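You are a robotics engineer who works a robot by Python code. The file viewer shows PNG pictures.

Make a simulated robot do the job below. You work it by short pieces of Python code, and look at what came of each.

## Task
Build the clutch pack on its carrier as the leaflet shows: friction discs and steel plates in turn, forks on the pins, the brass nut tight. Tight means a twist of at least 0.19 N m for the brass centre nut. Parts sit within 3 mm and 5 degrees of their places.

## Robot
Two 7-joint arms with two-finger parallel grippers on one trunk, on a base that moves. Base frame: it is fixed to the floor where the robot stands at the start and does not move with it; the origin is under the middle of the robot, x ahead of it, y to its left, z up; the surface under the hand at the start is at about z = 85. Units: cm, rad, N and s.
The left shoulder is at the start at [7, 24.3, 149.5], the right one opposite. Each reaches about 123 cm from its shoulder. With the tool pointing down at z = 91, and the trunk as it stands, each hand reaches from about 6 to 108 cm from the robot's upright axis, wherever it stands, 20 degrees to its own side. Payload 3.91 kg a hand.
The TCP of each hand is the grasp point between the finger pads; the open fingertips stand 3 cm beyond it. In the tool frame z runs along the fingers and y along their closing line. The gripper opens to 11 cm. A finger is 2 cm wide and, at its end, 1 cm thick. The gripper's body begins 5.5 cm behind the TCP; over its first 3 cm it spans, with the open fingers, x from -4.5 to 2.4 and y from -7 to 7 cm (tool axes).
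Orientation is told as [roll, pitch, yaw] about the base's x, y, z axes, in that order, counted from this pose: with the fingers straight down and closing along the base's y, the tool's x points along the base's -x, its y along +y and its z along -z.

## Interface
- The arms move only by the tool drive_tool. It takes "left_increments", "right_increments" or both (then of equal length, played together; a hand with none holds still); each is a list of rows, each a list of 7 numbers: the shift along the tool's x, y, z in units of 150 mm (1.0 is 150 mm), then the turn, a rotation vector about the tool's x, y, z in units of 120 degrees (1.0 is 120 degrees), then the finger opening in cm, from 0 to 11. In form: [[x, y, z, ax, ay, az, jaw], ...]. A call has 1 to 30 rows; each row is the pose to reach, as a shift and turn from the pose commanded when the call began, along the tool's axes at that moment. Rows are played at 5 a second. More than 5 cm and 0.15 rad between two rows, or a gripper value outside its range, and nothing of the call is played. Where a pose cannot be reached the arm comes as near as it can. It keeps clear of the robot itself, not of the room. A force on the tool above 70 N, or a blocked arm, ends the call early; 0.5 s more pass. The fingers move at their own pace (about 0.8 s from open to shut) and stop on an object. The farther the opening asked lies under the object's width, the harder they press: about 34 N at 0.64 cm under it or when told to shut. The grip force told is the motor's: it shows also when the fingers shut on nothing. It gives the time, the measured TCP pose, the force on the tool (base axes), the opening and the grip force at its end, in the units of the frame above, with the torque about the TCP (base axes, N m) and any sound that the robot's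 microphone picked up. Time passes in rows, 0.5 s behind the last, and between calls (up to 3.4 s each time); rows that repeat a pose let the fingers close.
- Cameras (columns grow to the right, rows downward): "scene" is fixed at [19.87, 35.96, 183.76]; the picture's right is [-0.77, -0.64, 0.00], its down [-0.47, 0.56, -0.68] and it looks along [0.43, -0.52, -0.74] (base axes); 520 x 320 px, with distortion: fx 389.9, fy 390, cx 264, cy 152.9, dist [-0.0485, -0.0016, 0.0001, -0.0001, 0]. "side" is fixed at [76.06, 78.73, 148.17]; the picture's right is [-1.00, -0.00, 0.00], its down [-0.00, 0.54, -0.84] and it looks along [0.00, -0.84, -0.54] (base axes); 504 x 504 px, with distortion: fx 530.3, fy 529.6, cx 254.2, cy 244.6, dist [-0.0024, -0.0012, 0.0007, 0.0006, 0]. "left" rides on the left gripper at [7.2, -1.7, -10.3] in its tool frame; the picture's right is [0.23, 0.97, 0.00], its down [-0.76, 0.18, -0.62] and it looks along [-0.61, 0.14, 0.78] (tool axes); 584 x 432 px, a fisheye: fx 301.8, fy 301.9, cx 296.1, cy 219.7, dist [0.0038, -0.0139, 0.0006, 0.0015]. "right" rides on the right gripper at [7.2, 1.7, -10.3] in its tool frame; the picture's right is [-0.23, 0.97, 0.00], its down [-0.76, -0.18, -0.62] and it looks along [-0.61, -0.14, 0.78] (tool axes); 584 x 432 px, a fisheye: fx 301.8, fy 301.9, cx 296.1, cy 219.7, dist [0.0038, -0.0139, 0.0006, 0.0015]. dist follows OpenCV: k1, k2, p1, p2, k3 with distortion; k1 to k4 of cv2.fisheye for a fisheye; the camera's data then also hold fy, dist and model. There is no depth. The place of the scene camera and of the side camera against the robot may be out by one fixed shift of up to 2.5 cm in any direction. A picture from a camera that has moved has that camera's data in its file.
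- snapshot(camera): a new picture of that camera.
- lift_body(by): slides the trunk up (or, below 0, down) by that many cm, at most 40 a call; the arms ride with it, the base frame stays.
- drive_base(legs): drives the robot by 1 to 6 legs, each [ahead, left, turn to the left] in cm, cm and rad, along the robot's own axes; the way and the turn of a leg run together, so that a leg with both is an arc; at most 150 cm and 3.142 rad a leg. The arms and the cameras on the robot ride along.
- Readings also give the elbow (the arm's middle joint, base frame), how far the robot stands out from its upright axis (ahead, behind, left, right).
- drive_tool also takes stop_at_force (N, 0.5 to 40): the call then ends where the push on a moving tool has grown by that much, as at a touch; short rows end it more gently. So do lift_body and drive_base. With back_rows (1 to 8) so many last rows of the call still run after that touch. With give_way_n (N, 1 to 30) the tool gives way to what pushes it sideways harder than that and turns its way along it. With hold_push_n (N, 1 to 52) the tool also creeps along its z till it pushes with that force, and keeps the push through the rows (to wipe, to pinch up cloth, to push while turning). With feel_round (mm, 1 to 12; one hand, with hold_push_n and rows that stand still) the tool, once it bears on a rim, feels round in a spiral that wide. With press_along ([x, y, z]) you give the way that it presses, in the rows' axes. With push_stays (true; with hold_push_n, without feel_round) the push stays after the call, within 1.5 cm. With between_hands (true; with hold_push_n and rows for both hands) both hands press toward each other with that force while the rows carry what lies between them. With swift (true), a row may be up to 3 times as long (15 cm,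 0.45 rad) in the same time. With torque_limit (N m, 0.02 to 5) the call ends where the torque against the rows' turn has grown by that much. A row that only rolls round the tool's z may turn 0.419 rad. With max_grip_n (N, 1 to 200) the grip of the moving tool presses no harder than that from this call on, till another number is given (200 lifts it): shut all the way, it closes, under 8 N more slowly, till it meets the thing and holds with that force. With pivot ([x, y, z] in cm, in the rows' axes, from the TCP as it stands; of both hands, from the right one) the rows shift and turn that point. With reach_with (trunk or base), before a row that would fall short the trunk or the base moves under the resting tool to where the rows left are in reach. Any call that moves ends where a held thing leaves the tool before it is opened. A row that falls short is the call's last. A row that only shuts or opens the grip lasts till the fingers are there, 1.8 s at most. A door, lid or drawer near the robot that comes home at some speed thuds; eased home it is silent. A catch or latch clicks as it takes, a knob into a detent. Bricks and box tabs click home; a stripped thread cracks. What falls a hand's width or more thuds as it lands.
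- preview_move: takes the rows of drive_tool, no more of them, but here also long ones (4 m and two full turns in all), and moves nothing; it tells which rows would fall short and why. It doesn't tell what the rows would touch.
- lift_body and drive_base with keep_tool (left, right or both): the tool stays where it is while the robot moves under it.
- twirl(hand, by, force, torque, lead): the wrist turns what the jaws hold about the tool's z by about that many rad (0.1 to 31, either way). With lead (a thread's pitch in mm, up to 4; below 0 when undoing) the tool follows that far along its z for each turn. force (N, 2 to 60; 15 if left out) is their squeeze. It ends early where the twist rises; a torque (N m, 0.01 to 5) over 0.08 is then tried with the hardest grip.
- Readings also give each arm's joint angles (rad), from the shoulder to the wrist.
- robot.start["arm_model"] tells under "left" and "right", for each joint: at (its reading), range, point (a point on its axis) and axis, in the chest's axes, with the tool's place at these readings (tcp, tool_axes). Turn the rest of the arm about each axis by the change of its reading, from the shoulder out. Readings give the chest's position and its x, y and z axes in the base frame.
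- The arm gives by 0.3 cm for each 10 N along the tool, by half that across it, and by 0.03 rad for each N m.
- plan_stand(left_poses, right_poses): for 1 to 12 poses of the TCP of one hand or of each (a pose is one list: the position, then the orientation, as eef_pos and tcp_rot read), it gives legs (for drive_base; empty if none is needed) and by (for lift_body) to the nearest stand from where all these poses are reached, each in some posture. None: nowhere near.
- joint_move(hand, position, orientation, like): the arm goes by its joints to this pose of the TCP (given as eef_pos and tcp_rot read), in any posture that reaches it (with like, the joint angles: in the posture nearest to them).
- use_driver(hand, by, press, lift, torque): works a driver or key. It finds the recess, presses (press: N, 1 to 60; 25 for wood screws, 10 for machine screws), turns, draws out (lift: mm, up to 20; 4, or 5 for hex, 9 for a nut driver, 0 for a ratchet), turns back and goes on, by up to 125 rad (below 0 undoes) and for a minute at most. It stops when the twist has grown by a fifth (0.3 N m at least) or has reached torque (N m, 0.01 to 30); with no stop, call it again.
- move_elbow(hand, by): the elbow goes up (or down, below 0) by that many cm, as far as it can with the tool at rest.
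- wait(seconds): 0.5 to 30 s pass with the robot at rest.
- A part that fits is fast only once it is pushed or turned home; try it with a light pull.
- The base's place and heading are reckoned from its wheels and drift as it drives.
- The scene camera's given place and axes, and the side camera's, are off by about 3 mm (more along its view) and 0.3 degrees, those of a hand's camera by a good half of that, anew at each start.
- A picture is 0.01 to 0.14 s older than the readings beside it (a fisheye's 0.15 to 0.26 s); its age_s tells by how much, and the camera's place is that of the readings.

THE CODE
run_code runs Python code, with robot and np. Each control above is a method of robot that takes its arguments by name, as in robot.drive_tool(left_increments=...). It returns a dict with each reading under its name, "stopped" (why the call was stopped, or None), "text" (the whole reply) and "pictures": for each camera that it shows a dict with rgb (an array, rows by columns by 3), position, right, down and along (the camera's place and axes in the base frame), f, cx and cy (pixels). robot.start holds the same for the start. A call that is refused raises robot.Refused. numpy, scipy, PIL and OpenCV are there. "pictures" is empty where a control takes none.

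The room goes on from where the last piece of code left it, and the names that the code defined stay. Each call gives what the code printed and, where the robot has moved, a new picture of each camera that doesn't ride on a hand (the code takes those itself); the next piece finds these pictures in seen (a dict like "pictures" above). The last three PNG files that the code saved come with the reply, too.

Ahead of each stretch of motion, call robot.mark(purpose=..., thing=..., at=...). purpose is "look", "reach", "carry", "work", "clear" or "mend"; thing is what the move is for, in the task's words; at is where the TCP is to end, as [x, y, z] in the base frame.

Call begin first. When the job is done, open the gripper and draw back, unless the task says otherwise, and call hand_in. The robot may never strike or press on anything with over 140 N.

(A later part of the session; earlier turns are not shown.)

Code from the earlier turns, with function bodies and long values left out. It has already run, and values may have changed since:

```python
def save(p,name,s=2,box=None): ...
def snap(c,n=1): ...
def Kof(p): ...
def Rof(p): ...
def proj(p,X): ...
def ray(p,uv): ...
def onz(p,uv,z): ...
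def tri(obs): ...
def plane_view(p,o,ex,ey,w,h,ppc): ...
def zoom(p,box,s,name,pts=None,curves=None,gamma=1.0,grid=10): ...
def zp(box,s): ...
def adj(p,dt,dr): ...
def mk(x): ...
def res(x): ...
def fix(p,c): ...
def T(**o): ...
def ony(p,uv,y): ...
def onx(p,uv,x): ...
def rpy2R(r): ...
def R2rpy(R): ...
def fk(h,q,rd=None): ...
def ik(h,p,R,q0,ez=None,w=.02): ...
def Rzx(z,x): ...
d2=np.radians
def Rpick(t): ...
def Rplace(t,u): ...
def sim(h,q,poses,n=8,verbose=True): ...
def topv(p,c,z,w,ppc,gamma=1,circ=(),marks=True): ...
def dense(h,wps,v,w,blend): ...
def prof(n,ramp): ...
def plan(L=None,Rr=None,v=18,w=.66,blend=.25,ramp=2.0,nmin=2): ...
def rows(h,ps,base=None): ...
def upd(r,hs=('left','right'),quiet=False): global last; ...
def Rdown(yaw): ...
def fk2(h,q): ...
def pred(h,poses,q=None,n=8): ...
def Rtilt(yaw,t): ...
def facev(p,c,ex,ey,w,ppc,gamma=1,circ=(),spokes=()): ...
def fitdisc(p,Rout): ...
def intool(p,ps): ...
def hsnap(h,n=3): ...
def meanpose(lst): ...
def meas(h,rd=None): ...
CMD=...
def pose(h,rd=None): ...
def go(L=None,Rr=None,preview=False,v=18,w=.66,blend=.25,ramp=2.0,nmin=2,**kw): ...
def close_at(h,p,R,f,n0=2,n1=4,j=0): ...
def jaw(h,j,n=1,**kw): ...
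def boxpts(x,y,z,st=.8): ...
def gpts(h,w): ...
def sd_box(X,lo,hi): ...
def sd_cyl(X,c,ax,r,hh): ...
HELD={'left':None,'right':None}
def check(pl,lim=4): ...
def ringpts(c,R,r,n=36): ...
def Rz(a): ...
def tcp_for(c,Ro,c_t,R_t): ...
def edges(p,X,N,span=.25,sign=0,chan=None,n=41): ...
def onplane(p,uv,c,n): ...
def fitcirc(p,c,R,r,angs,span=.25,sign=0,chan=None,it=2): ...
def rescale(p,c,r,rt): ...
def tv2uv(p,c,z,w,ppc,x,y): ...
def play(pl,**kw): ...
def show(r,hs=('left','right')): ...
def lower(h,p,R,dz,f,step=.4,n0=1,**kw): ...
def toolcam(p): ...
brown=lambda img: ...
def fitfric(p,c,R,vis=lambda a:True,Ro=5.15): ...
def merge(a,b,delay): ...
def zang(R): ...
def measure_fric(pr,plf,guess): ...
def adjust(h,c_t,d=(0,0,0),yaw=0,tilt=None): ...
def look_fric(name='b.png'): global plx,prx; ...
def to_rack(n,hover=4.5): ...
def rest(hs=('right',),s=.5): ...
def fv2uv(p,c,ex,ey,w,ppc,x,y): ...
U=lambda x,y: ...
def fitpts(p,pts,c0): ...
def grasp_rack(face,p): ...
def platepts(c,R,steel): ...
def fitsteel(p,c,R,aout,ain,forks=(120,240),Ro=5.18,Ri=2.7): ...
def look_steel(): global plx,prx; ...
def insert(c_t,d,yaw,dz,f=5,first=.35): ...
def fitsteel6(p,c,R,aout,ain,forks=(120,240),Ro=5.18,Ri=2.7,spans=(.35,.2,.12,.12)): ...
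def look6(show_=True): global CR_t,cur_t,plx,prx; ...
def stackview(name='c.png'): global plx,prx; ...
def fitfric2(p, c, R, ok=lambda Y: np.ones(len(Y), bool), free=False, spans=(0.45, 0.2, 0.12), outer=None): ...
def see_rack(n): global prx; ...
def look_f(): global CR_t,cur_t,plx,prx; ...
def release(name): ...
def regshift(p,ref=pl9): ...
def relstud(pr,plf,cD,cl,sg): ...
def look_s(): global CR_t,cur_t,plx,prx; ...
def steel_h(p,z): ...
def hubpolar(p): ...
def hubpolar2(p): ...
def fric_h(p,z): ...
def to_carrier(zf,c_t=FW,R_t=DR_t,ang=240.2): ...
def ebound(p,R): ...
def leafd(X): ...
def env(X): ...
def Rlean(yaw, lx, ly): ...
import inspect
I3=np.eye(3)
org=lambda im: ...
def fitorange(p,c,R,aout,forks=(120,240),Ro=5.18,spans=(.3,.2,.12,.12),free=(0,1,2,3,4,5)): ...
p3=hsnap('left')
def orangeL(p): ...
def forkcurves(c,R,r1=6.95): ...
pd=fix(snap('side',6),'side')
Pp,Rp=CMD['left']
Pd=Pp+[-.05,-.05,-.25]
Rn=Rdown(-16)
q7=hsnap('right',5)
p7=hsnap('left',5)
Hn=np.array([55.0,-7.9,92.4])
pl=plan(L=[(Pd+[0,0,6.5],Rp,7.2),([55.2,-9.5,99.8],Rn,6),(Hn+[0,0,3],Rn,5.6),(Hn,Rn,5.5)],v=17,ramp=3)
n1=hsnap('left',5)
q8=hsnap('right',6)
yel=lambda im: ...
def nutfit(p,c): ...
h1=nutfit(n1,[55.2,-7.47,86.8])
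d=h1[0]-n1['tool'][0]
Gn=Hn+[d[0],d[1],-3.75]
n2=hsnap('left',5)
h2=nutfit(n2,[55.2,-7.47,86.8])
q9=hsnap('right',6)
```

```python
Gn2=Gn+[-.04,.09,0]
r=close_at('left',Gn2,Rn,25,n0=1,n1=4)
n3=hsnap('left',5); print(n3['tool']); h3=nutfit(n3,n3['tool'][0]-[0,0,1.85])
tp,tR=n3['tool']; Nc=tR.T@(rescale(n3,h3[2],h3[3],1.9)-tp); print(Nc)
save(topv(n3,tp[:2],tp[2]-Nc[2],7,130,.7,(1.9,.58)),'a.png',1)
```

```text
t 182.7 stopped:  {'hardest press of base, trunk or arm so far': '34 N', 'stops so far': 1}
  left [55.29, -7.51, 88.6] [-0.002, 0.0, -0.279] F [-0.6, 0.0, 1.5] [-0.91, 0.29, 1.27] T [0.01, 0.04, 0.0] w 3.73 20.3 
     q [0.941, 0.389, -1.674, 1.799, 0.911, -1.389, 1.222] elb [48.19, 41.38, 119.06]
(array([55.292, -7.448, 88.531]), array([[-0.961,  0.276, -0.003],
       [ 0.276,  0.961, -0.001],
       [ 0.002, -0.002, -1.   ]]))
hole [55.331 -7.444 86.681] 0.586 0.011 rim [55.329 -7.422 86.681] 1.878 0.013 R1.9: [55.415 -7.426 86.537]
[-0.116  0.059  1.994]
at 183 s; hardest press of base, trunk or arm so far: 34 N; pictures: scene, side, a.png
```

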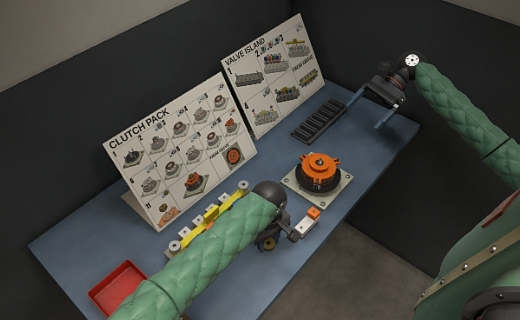

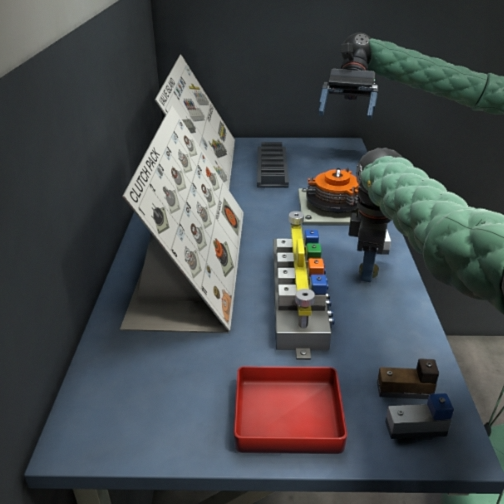

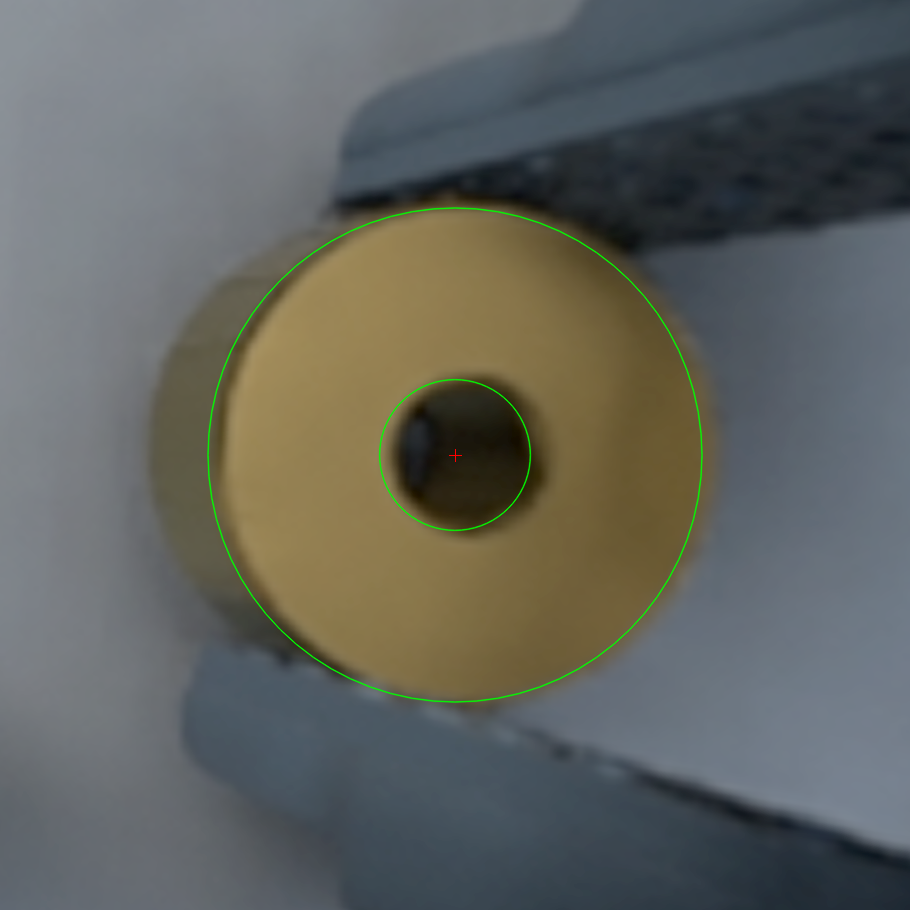

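```python
Nc=np.array([-.06,.03,1.9])
HELD['left']=np.vstack([ringpts(Nc,I3,1.9),ringpts(Nc+[0,0,1.7],I3,1.9)])
Hs=np.array([58.1,-35.58,100.0])
pl=plan(L=[(Gn2+[0,0,5],Rn),([56.0,-15,101.5],Rn),(Hs+[0,.5,3.2],Rn),(Hs,Rn)],v=16,ramp=3); check(pl,4)
print(np.array([x[0] for x in pl['left']]))
robot.mark(purpose='carry',thing='brass nut',at=[58.2,-35.65,99.0])
r=play(pl); r=rest(('left',))
n4=hsnap('left',6); q10=hsnap('right',6); print(n4['tool'])
zoom(n4,(155,10,435,270),4.3,'a.png',gamma=.6)
zoom(q10,(235,15,325,105),12,'b.png',gamma=.6)
zoom(snap('side',6),(315,145,365,195),16,'c.png',gamma=.6)
```

```text
{('left', 'fing', 'table'): (1.06, 0), ('left', 'fing', 'valve'): (1.73, 3), ('left', 'body', 'valve'): (3.16, 0), ('left', 'held', 'table'): (0.46, 0), ('LR',): (9.82, 15, 'body', 'fing'), ('left', 'held', 'valve'): (2.62, 3), ('left', 'held', 'carrier'): (0.91, 15), ('left', 'fing', 'carrier'): (1.5, 15)}
left elbow y range 14.5 41.8 end [ 53.02   14.524 123.011] qmin [ 0.946 -0.114 -1.672  1.419  0.922 -1.581  1.225] qmax [ 1.068  0.396 -1.566  1.871  1.07  -1.403  1.313]
[[ 55.115  -7.319  89.157]
 [ 55.12   -7.364  90.658]
 [ 55.178  -7.868  92.983]
 [ 55.333  -9.215  95.467]
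 [ 55.568 -11.25   97.668]
 [ 55.816 -13.419  99.727]
 [ 56.088 -15.893 101.134]
 [ 56.388 -18.708 101.812]
 [ 56.703 -21.72  102.069]
 [ 57.018 -24.733 102.324]
 [ 57.333 -27.745 102.579]
 [ 57.648 -30.758 102.834]
 [ 57.917 -33.398 102.612]
 [ 58.05  -34.864 101.485]
 [ 58.09  -35.422 100.399]
 [ 58.1   -35.58  100.   ]]
t 186.2 stopped:  {'hardest press of base, trunk or arm so far': '34 N', 'stops so far': 1}
  left [58.21, -35.94, 99.89] [-0.002, 0.0, -0.279] F [-0.6, -0.5, -1.6]  T [0.04, 0.03, -0.01] w 3.73 20.1 
     q [1.052, -0.108, -1.588, 1.431, 1.051, -1.531, 1.274] elb [53.38, 15.02, 122.85]
t 186.7 stopped:  {'hardest press of base, trunk or arm so far': '34 N', 'stops so far': 1}
  left [58.21, -35.93, 99.92] [-0.002, 0.0, -0.279] F [-0.5, -0.4, -1.2] [-0.16, -0.26, -1.18] T [-0.02, -0.02, 0.02] w 3.73 20.2 
     q [1.052, -0.108, -1.588, 1.431, 1.051, -1.531, 1.274] elb [53.38, 15.02, 122.85]
(array([ 58.186, -35.731, 100.032]), array([[-0.96 ,  0.278, -0.001],
       [ 0.278,  0.96 , -0.003],
       [ 0.   , -0.003, -1.   ]]))
at 187 s; hardest press of base, trunk or arm so far: 34 N; pictures: scene, side, a.png, b.png, c.png
```

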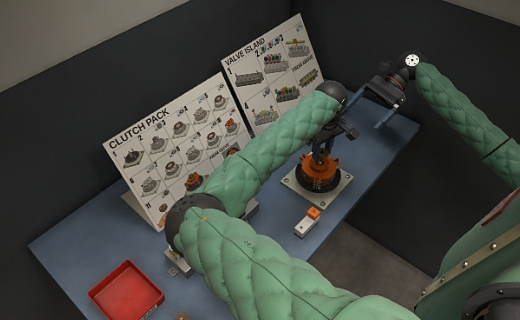

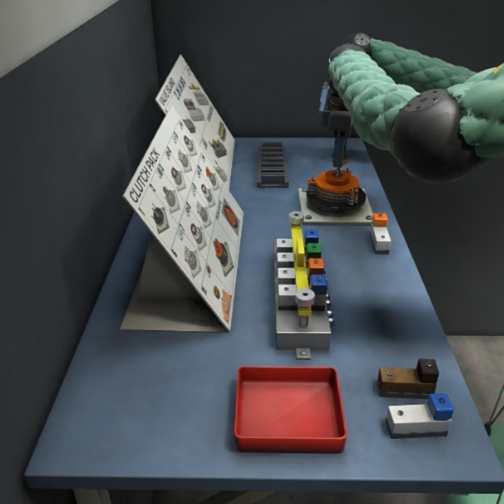

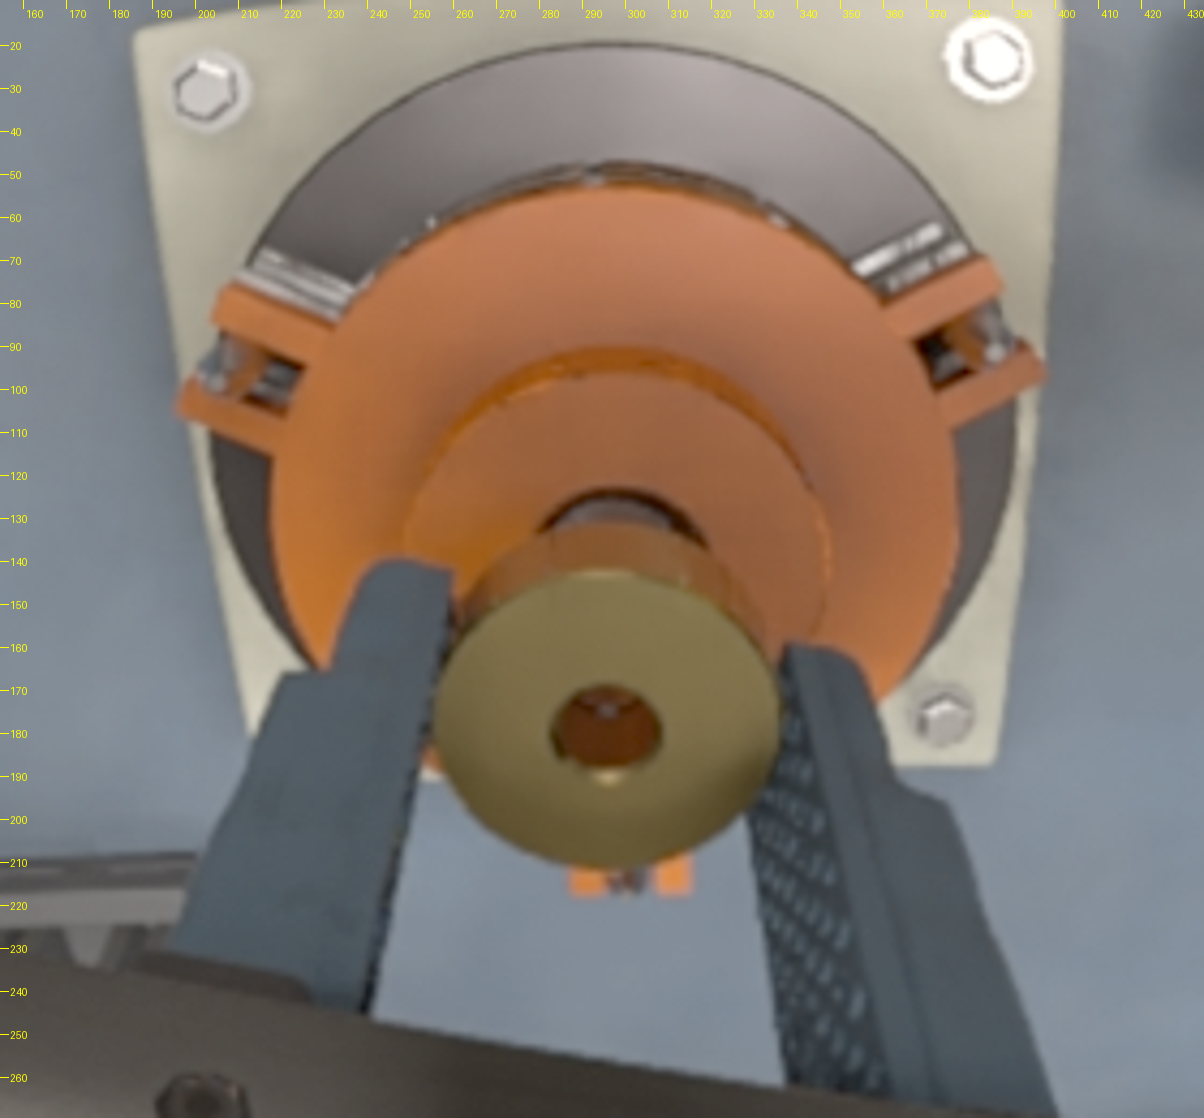

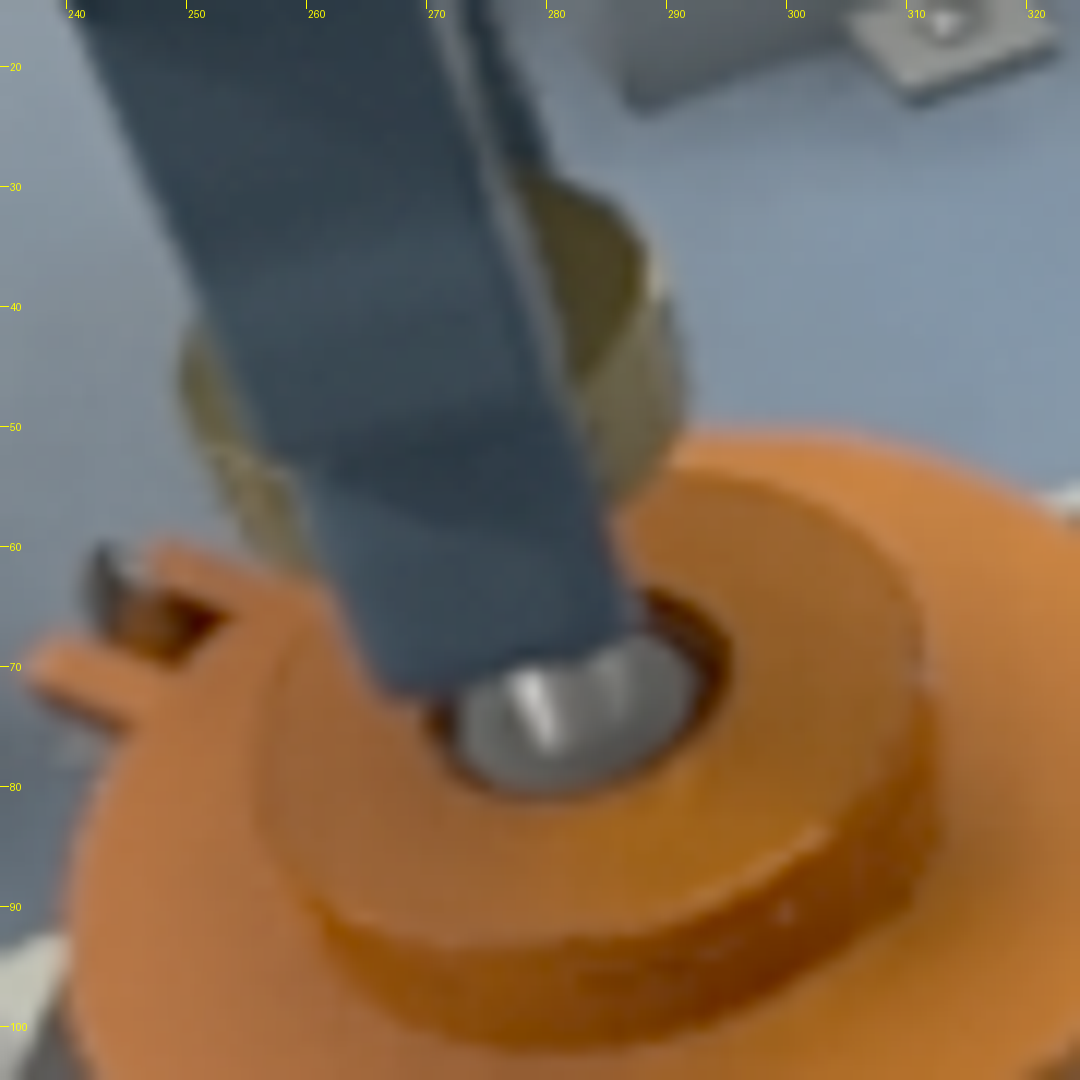

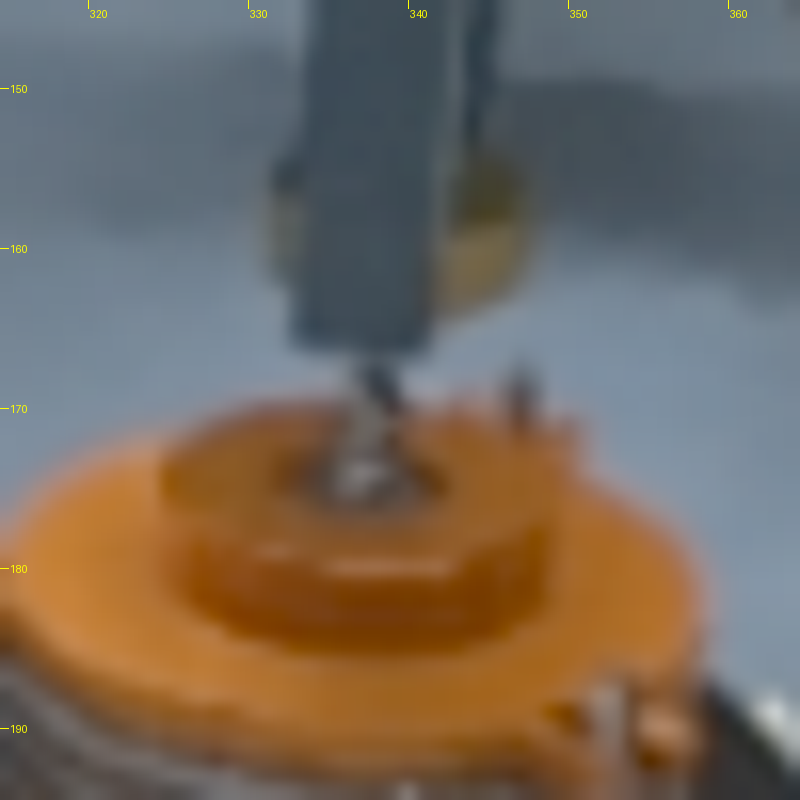

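```python
red=lambda im:np.sqrt(im[...,0]+1)
def nutalign(n,q):
    tp,tR=n['tool']; c0=tp+tR@Nc
    c2,r2,e2=fitcirc(n,c0,I3,1.88,np.r_[-60:-20:2,25:60:2],.2,1,None,2)
    c1,r1,e1=fitcirc(n,c0,I3,.58,np.r_[20:340:8],.2,1,None,3)
    print('nut model',c0,'hole',c1,round(r1,3),'rim',c2,round(r2,3))
    cc,rr,e=fitcirc(n,[58.15,-35.65,89.1],I3,7.0,np.r_[130:235:2,70:100:2,262:290:2],.35,1,None,3); print('carrier',cc,round(rr,3),round(e,3),rescale(n,cc,rr,7.0))
    cf,rf,e=fitcirc(n,[58.2,-35.65,92.42],I3,5.1,np.r_[50:100:2,262:300:2],.3,-1,red,3); print('flange',cf,round(rf,3),round(e,3))
    return c1,cc
c1,cc=nutalign(n4,q10)
# reference: stud and carrier in the picture taken after the plate was set down
print(p7['tool'][0])
print('ref carrier',fitcirc(p7,[58.15,-35.65,89.1],I3,7.0,np.r_[135:228:2],.35,1,None,3))
for z in (93.7,93.9): print('ref shaft',fitcirc(p7,[58.2,-35.65,z],I3,1.05,np.r_[60:300:5],.2,-1,None,3))
for z in (95.6,95.8): print('ref stud',fitcirc(p7,[58.2,-35.65,z],I3,.42,np.r_[-100:100:8],.15,0,lambda im:np.sqrt(im[...,2]+1),3))
# right camera: azimuth of the stud and of the nut about the vertical through the camera
def azi(q,uv):
    X=onplane(q,np.array(uv,float),np.array([0,0,90.]),np.array([0,0,1.]))-q['position']; return np.arctan2(X[:,0],X[:,1])
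def azview(q,a0,z0,z1,D,w=6,ppc=130):
    o=np.array(q['position']); f=np.array([np.sin(a0),np.cos(a0),0]); ex=np.array([f[1],-f[0],0]); c=o+D*f; c[2]=z1
    a=plane_view(q,c-ex*w/2,ex,[0,0,-1],w,z1-z0,ppc); a=np.ascontiguousarray((255*(a/255.)**.6).astype(np.uint8))
    for s in (-1.9,-.5,0,.5,1.9): x=int(round((w/2+s)*ppc)); a[::4,x]=(0,255,0)
    return a
o=np.array(q8['position']); v=np.array([58.3,-35.55,0])-o; D=np.hypot(*v[:2]); a0=np.arctan2(v[0],v[1])
qq=dict(q8); qq['rgb']=q10['rgb']
save(np.hstack([azview(q8,a0,91.5,100,D),azview(qq,a0,91.5,100,D)]),'b.png',1); print(np.degrees(a0),D)
```

```text
nut model [ 58.25  -35.724  98.132] hole [ 58.252 -35.731  98.132] 0.605 rim [ 58.218 -35.738  98.132] 1.881
carrier [ 58.075 -35.661  89.1  ] 6.985 0.007 [ 58.091 -35.662  89.055]
flange [ 58.296 -35.649  92.42 ] 5.131 0.016
[ 58.404 -35.577  95.526]
ref carrier (array([ 58.196, -35.673,  89.1  ]), np.float64(6.979109120937757), np.float64(0.004610183820641822))
ref shaft (array([ 58.312, -35.682,  93.7  ]), np.float64(1.002789024813666), np.float64(0.00599435296171158))
ref shaft (array([ 58.194, -35.673,  93.9  ]), np.float64(0.9866272960510165), np.float64(0.0059768747964505375))
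ref stud (array([ 58.182, -35.672,  95.6  ]), np.float64(0.46344304575574924), np.float64(0.009631364931885267))
ref stud (array([ 58.042, -35.662,  95.8  ]), np.float64(0.4558916380334555), np.float64(0.009441137451087989))
8.839773301713748 23.559568369271933
at 187 s; hardest press of base, trunk or arm so far: 34 N; pictures: b.png
```

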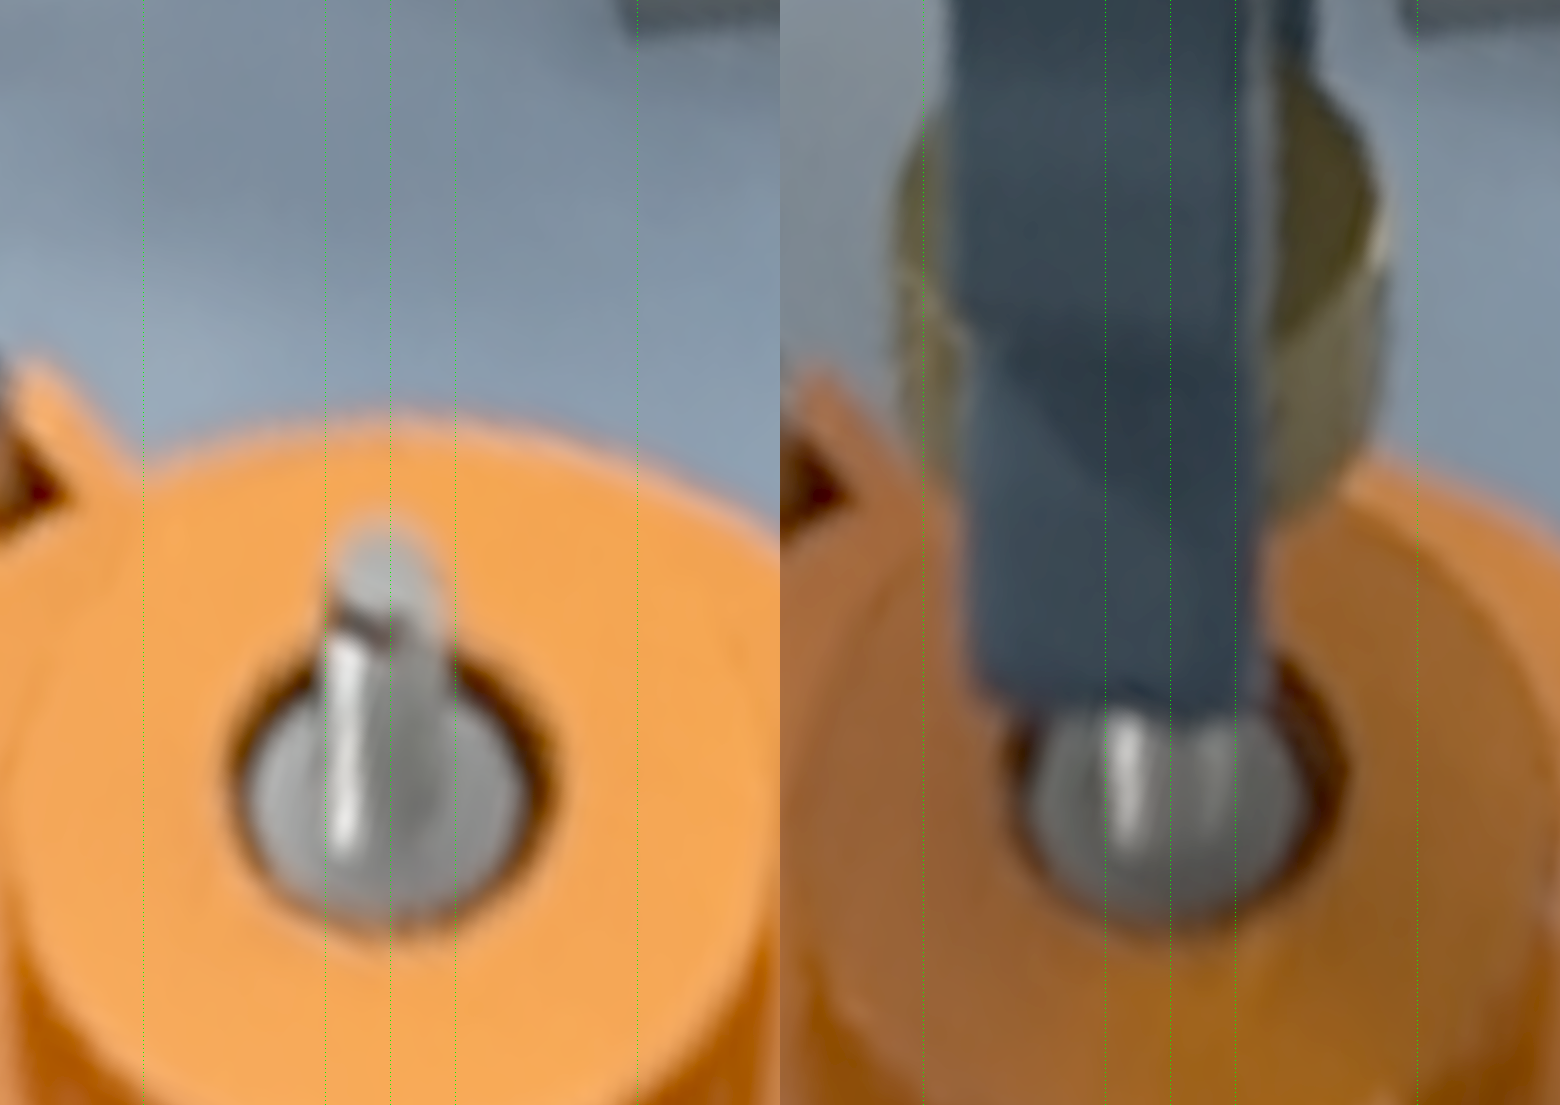

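```python
p,R=adjust('left',Nc,(.18,.07,-.55),0)
r=go(L=[(p,R)],v=3); r=rest(('left',))
n5=hsnap('left',6); q11=hsnap('right',6); print(n5['tool'])
c1,cc=nutalign(n5,q11)
def same(q): qq=dict(q8); qq['rgb']=q['rgb']; return qq
save(np.hstack([azview(q8,a0,91.5,100,D),azview(same(q11),a0,91.5,100,D)]),'b.png',1)
zoom(n5,(235,85,360,220),8,'a.png',gamma=.6)
```

```text
t 187.4 stopped:  {'hardest press of base, trunk or arm so far': '34 N', 'stops so far': 1}
  left [58.41, -35.59, 99.56] [-0.002, 0.0, -0.279] F [0.1, -0.2, -0.9]  T [-0.01, 0.03, 0.02] w 3.73 19.7 
     q [1.049, -0.106, -1.592, 1.428, 1.047, -1.525, 1.271] elb [53.52, 14.75, 122.67]
t 187.9 stopped:  {'hardest press of base, trunk or arm so far': '34 N', 'stops so far': 1}
  left [58.39, -35.6, 99.59] [-0.002, 0.0, -0.279] F [-0.4, 0.7, -1.1] [0.29, 0.04, -1.02] T [-0.03, 0.0, -0.01] w 3.73 19.8 
     q [1.049, -0.106, -1.592, 1.428, 1.047, -1.527, 1.271] elb [53.52, 14.75, 122.67]
(array([ 58.279, -35.625,  99.584]), array([[-0.961,  0.278, -0.001],
       [ 0.278,  0.961, -0.003],
       [ 0.   , -0.003, -1.   ]]))
nut model [ 58.343 -35.618  97.684] hole [ 58.353 -35.625  97.684] 0.606 rim [ 58.295 -35.63   97.684] 1.897
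carrier [ 58.105 -35.725  89.1  ] 6.99 0.007 [ 58.115 -35.725  89.069]
flange [ 58.236 -35.702  92.42 ] 5.155 0.012
at 188 s; hardest press of base, trunk or arm so far: 34 N; pictures: scene, side, b.png, a.png
```

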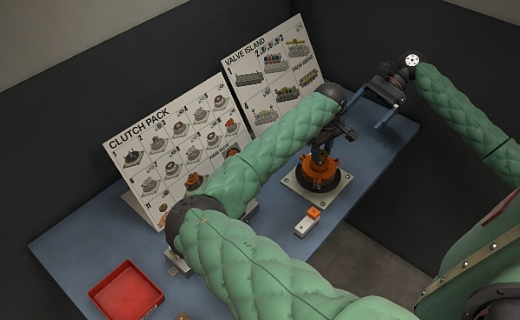

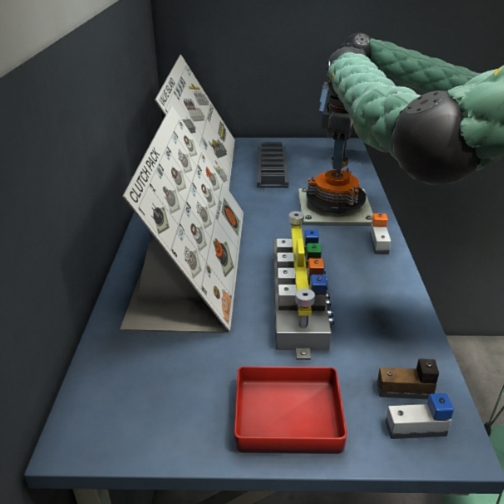

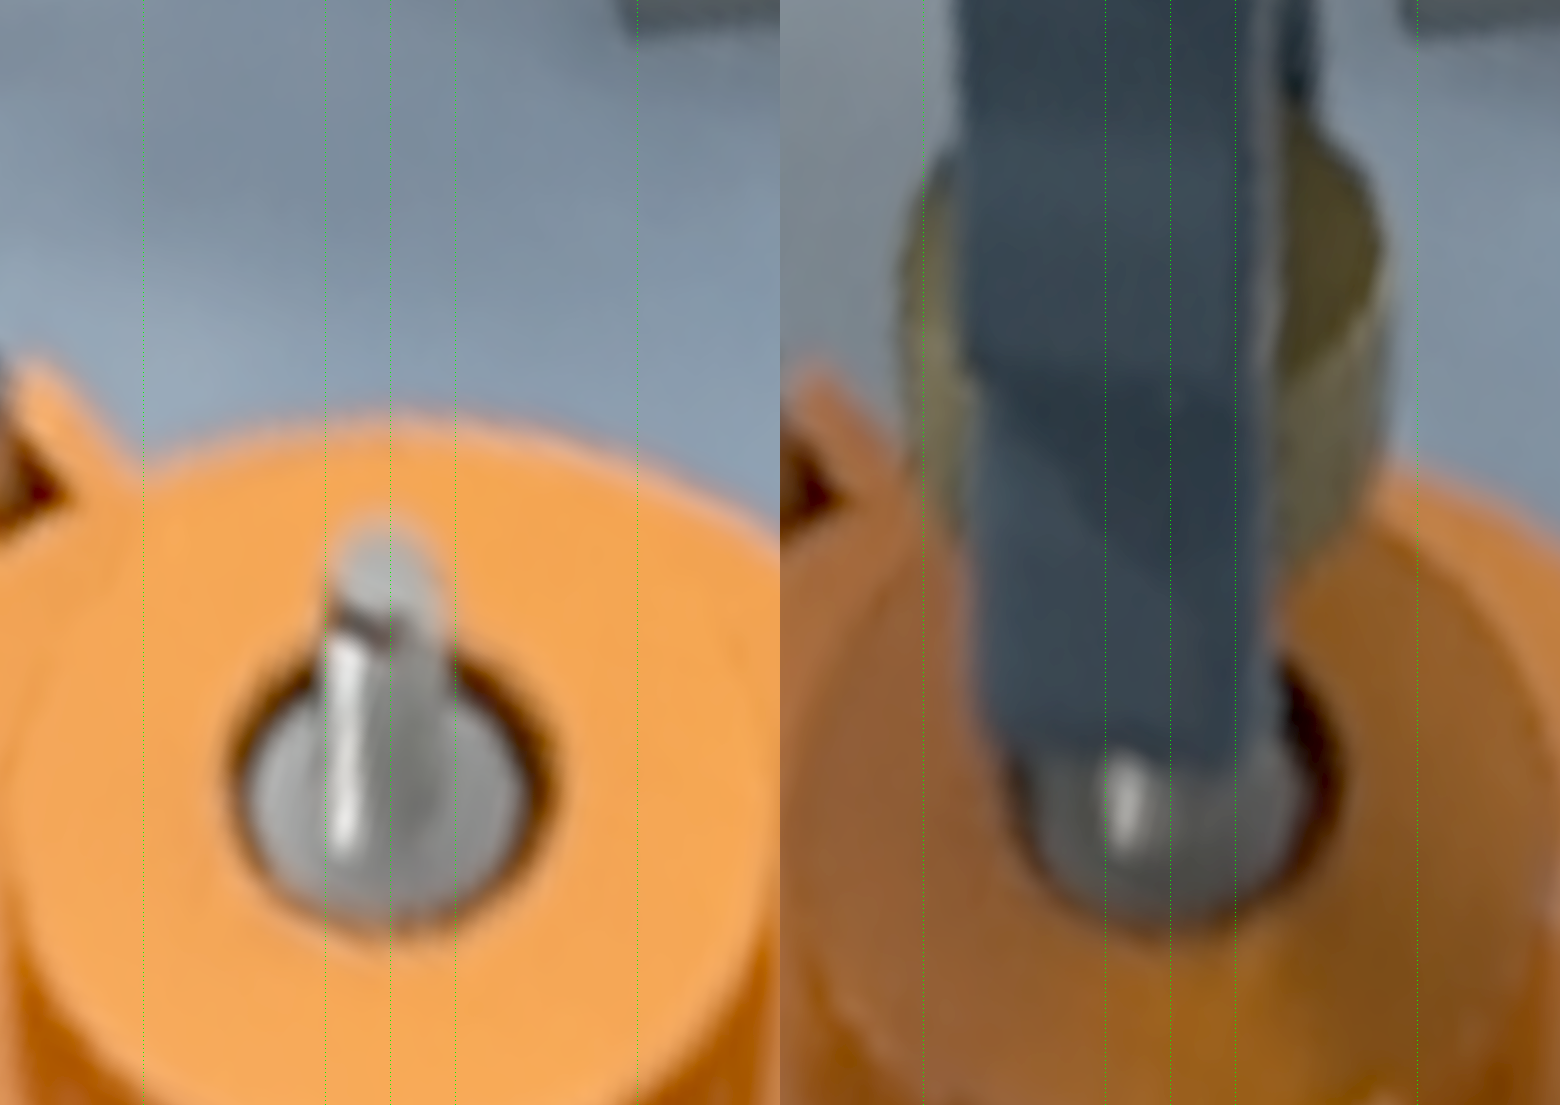

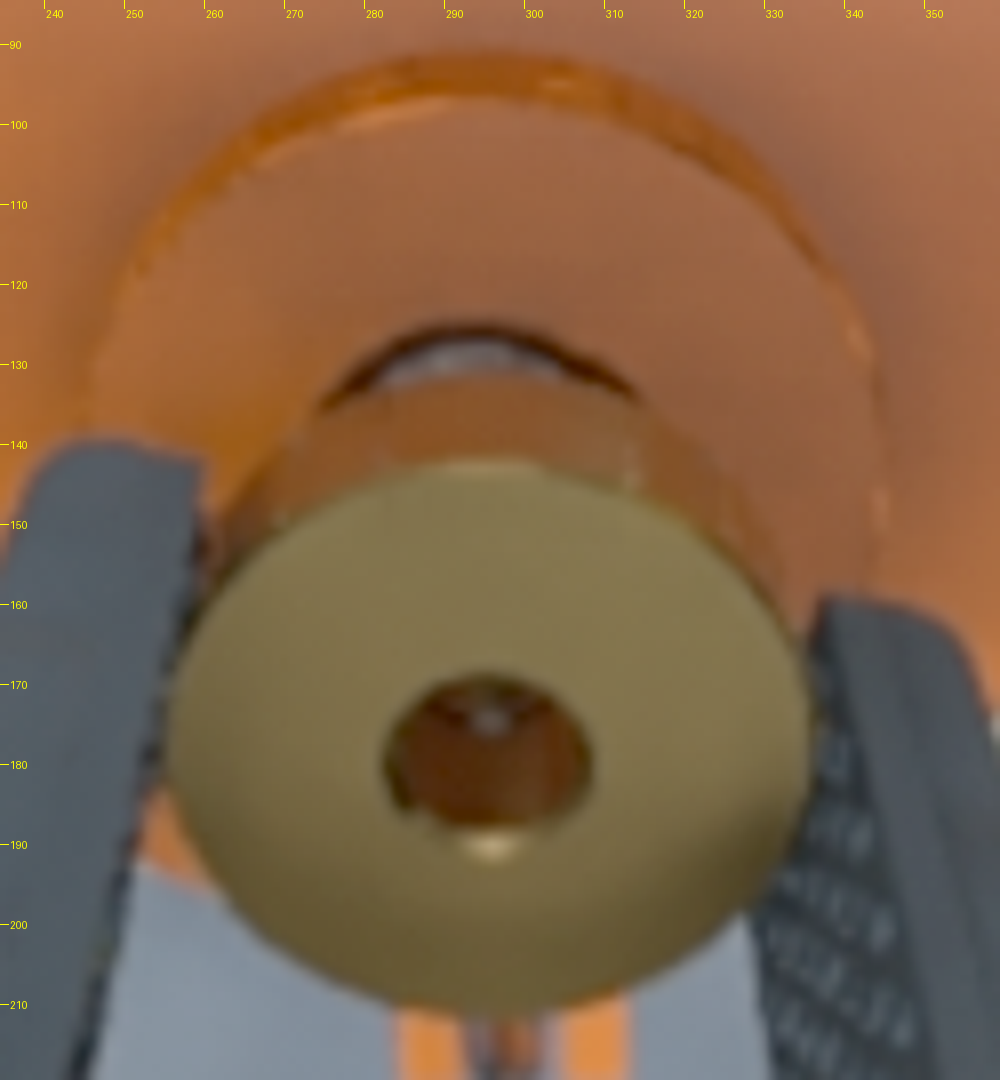

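```python
p,R=adjust('left',Nc,(.1,-.045,-.1),0)
r=lower('left',p,R,1.6,3.5,step=.2)
r=rest(('left',))
n6=hsnap('left',6); q12=hsnap('right',6); print(n6['tool'],CMD['left'][0])
c1,cc=nutalign(n6,q12)
save(np.hstack([azview(q8,a0,91.5,100,D),azview(same(q12),a0,91.5,100,D)]),'b.png',1)
zoom(n6,(235,85,360,220),8,'a.png',gamma=.6)
zoom(snap('side',6),(315,145,365,195),16,'c.png',gamma=.6)
```

```text
t 190.0 stopped: stopped in row 8 (left hand): the force on the tool changed by as much as was asked; the commanded p {'hardest press of base, trunk or arm so far': '34 N', 'stops so far': 1}
  left [58.45, -35.75, 98.38] [-0.003, 0.0, -0.281] F [0.9, -1.5, -1.3]  T [-0.01, -0.04, -0.01] w 3.73 20.0 
     q [1.037, -0.11, -1.597, 1.41, 1.035, -1.513, 1.26] elb [52.92, 14.68, 122.21]
t 190.6 stopped:  {'hardest press of base, trunk or arm so far': '34 N', 'stops so far': 1}
  left [58.45, -35.75, 98.38] [-0.003, 0.0, -0.281] F [0.4, -1.7, -0.5] [1.37, -2.22, -0.57] T [-0.02, -0.05, 0.04] w 3.73 20.5 
     q [1.037, -0.11, -1.597, 1.41, 1.035, -1.513, 1.26] elb [52.92, 14.68, 122.21]
(array([ 58.46 , -35.832,  98.349]), array([[-0.961,  0.278,  0.001],
       [ 0.278,  0.961, -0.004],
       [-0.002, -0.003, -1.   ]])) [ 58.38  -35.555  98.38 ]
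nut model [ 58.528 -35.827  96.449] hole [ 58.507 -35.843  96.449] 0.614 rim [ 58.463 -35.835  96.449] 1.898
carrier [ 58.199 -35.834  89.1  ] 6.981 0.007 [ 58.218 -35.835  89.047]
flange [ 58.421 -35.824  92.42 ] 5.128 0.022
at 191 s; hardest press of base, trunk or arm so far: 34 N; pictures: scene, side, b.png, a.png, c.png
```

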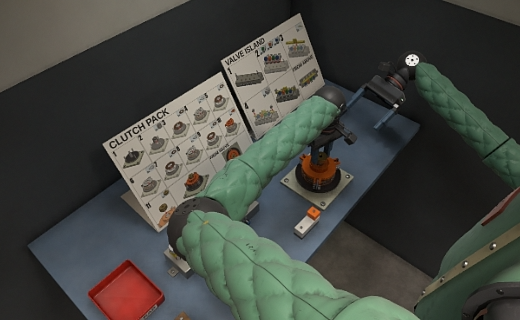

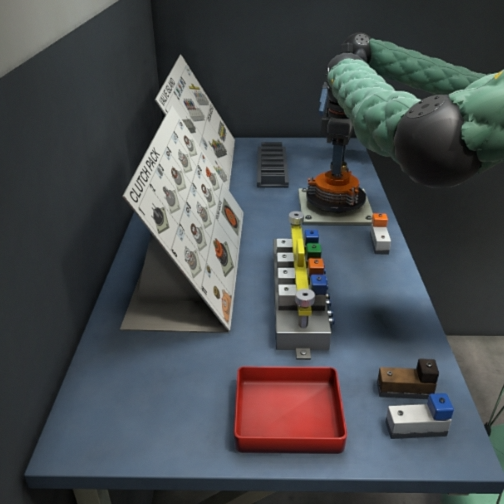

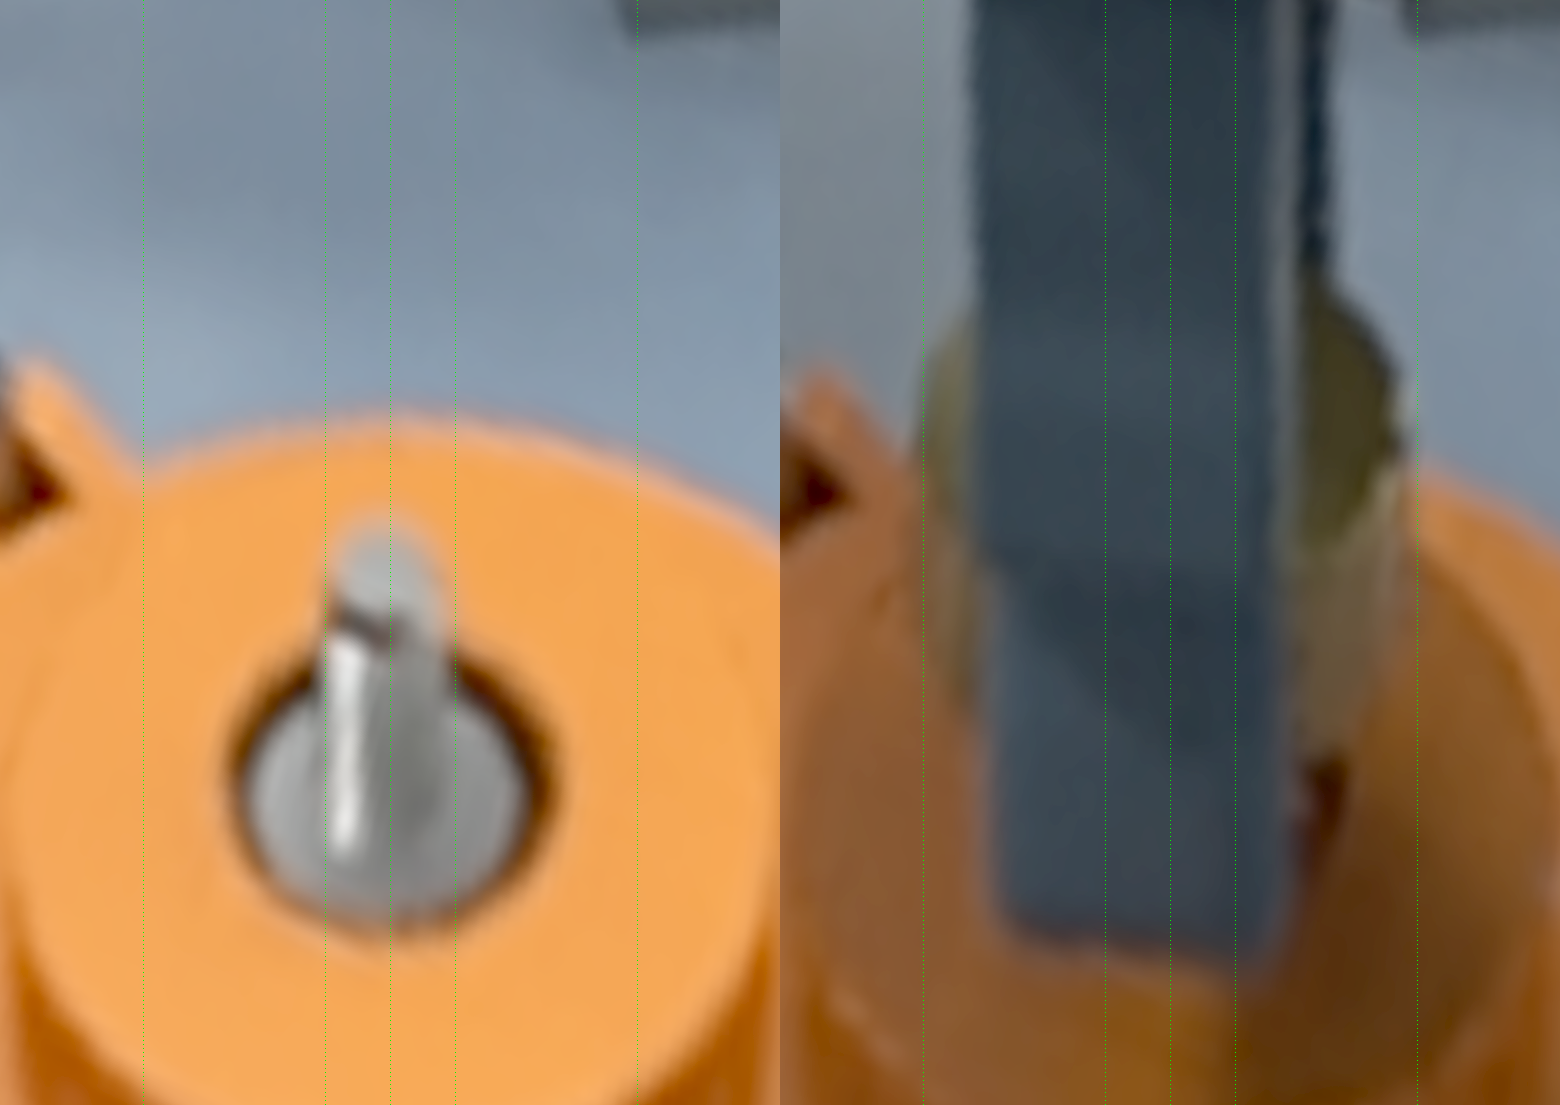

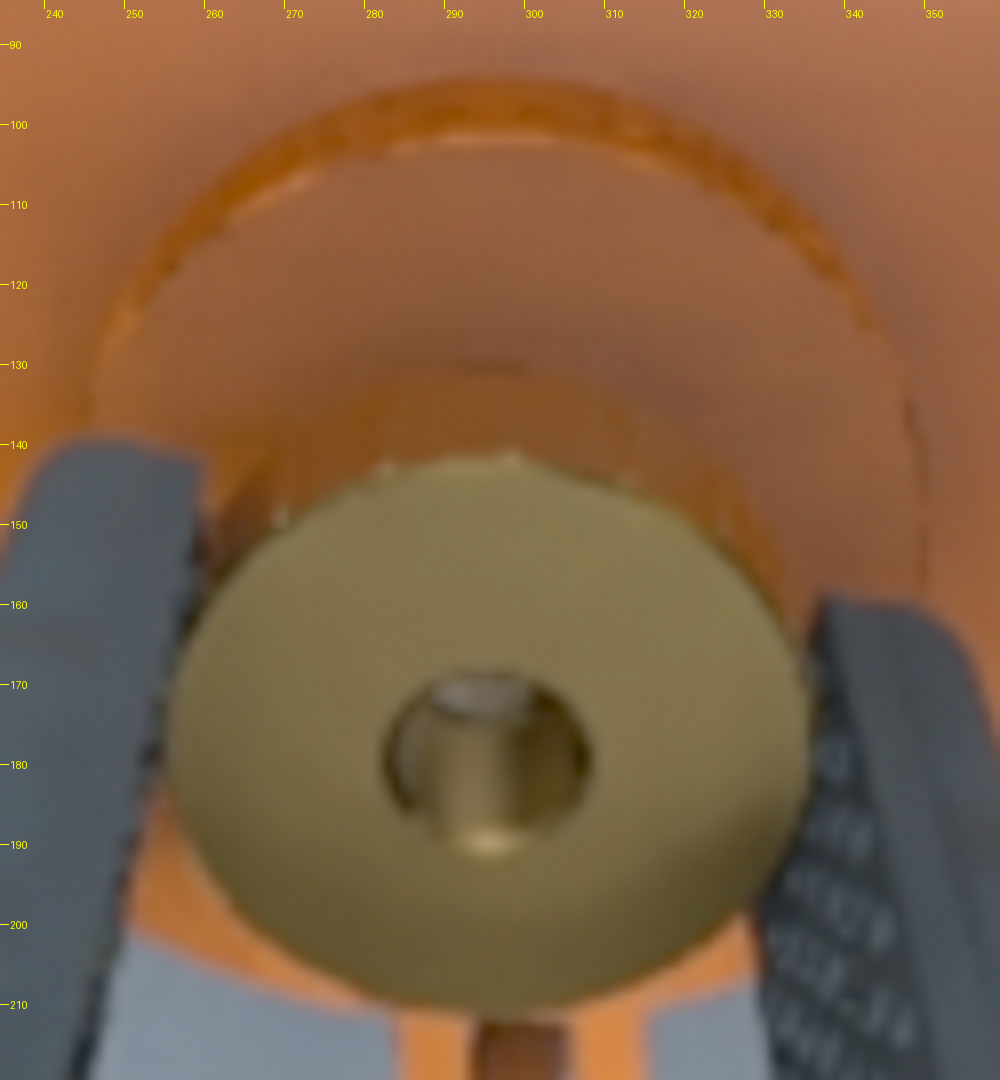

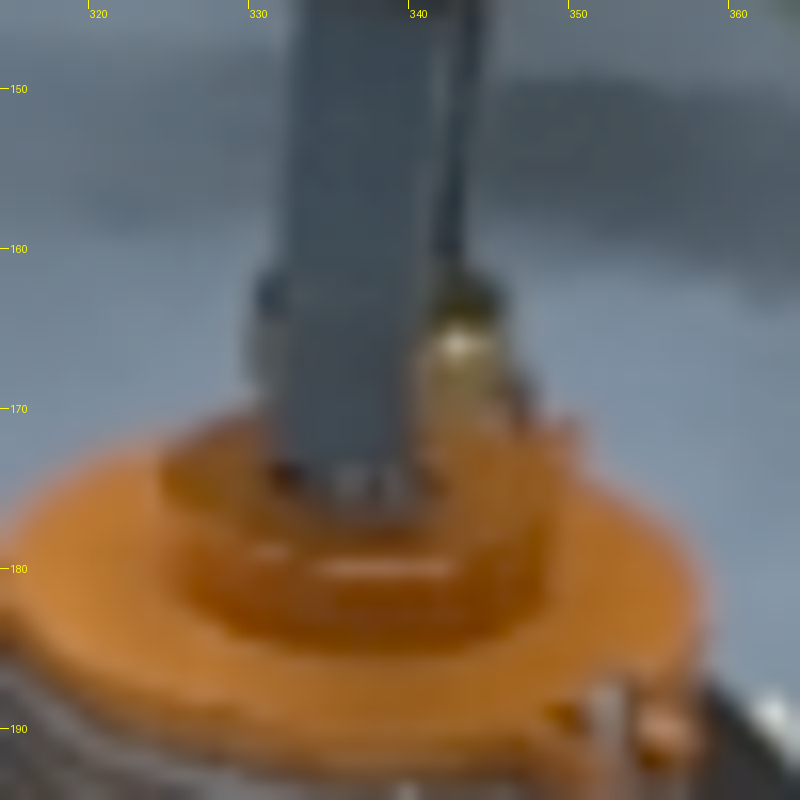

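```python
HELD['left']=None
P1,R1=CMD['left']
for rng in (np.linspace(0,-235,24),np.linspace(0,98,12)):
    check({'left':[(P1-[0,0,.5],Rz(a)@R1,4.6) for a in rng]},5)
```

```text
{('left', 'fing', 'carrier'): (0.78, 8), ('left', 'fing', 'pins'): (2.34, 9), ('LR',): (8.17, 23, 'cam', 'fing')}
left elbow y range 11.4 14.4 end [ 57.713  11.356 135.977] qmin [ 1.033 -0.171 -1.946  1.403  1.039 -1.515 -2.727] qmax [ 1.333 -0.11  -1.6    1.404  1.383 -1.208  1.257]
{('left', 'fing', 'carrier'): (0.78, 11), ('left', 'fing', 'pins'): (2.34, 10), ('LR',): (6.45, 6, 'cam', 'fing')}
left elbow y range 13.2 14.4 end [ 45.662  13.247 113.418] qmin [ 0.803 -0.134 -1.6    1.403  0.756 -1.709  1.257] qmax [ 1.033 -0.11  -1.336  1.403  1.039 -1.515  2.813]
at 191 s; hardest press of base, trunk or arm so far: 34 N; pictures: none, as the robot has not moved
```

```python
robot.mark(purpose='work',thing='brass nut',at=[58.3,-35.7,97.5])
A=2.8; angs=A*prof(14,2.5); print(np.diff(np.r_[0,angs]).max())
PV=[.12,0,2.5]
def stroke(angs):
    return robot.drive_tool(left_increments=[[0,0,0,0,0,float(a/d2(120)),0] for a in angs],pivot=PV,hold_push_n=4,torque_limit=.15)
try: r=stroke(angs)
except robot.Refused as e:
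    print('refused',e); r=None
if r:
    upd(r,('left',)); print(r['text'][:900])
    n7=hsnap('left',6); q13=hsnap('right',6); print(n7['tool'])
    save(np.hstack([azview(same(q12),a0,91.5,100,D),azview(same(q13),a0,91.5,100,D)]),'b.png',1)
    zoom(n7,(235,85,360,220),8,'a.png',gamma=.6)
```

```text
0.2434782608695656
t 193.8 stopped:  {'hardest press of base, trunk or arm so far': '34 N', 'stops so far': 1}
  left [58.14, -35.7, 98.19] [0.002, -0.003, -3.083] F [-4.0, -0.4, 0.6]  T [0.01, 0.12, 0.03] w 3.73 19.9 
     q [1.237, -0.14, -1.829, 1.412, 1.264, -1.314, -1.449] elb [56.55, 13.02, 131.33]
time: 193.8
left_eef_pos: [58.14, -35.7, 98.19]
left_tcp_rot: [0.002, -0.003, -3.083]
left_contact_force: [-4.0, -0.4, 0.6]
left_wrist_torque: [0.01, 0.12, 0.03]
left_width: 3.73
left_grip_force: 19.9
left_joint angles: [1.237, -0.14, -1.829, 1.412, 1.264, -1.314, -1.449]
left_elbow: [56.55, 13.02, 131.33]
right_eef_pos: [54.56, -54.0, 104.45]
right_tcp_rot: [-0.003, 0.996, -1.842]
right_contact_force: [0.1, 0.3, -0.4]
right_wrist_torque: [0.02, 0.01, -0.04]
right_width: 10.98
right_grip_force: 0.0
right_joint angles: [-0.175, 0.574, 0.452, 1.806, 1.62, -1.691, 1.81]
right_elbow: [2.41, -54.74, 104.92]
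left joints allow a turn about the tool's z of: [1.571, -4.887]
trunk travel left (down, up): [-94.0, 0.0]
robot x, y, heading: [0.09, -0.09, -0.003]
stands out: [68.2, 27.0, 31.1, 76.3]
chest position: [0.92, -0.84, 149.46]
chest axes: [[1.0, 0.0, -0.0066], [0.0, 1.0, 0.0055], [0.0066, -0
(array([ 58.218, -35.812,  98.258]), array([[ 0.998,  0.058, -0.003],
       [ 0.058, -0.998, -0.003],
       [-0.003,  0.002, -1.   ]]))
at 194 s; hardest press of base, trunk or arm so far: 34 N; pictures: scene, side, b.png, a.png
```

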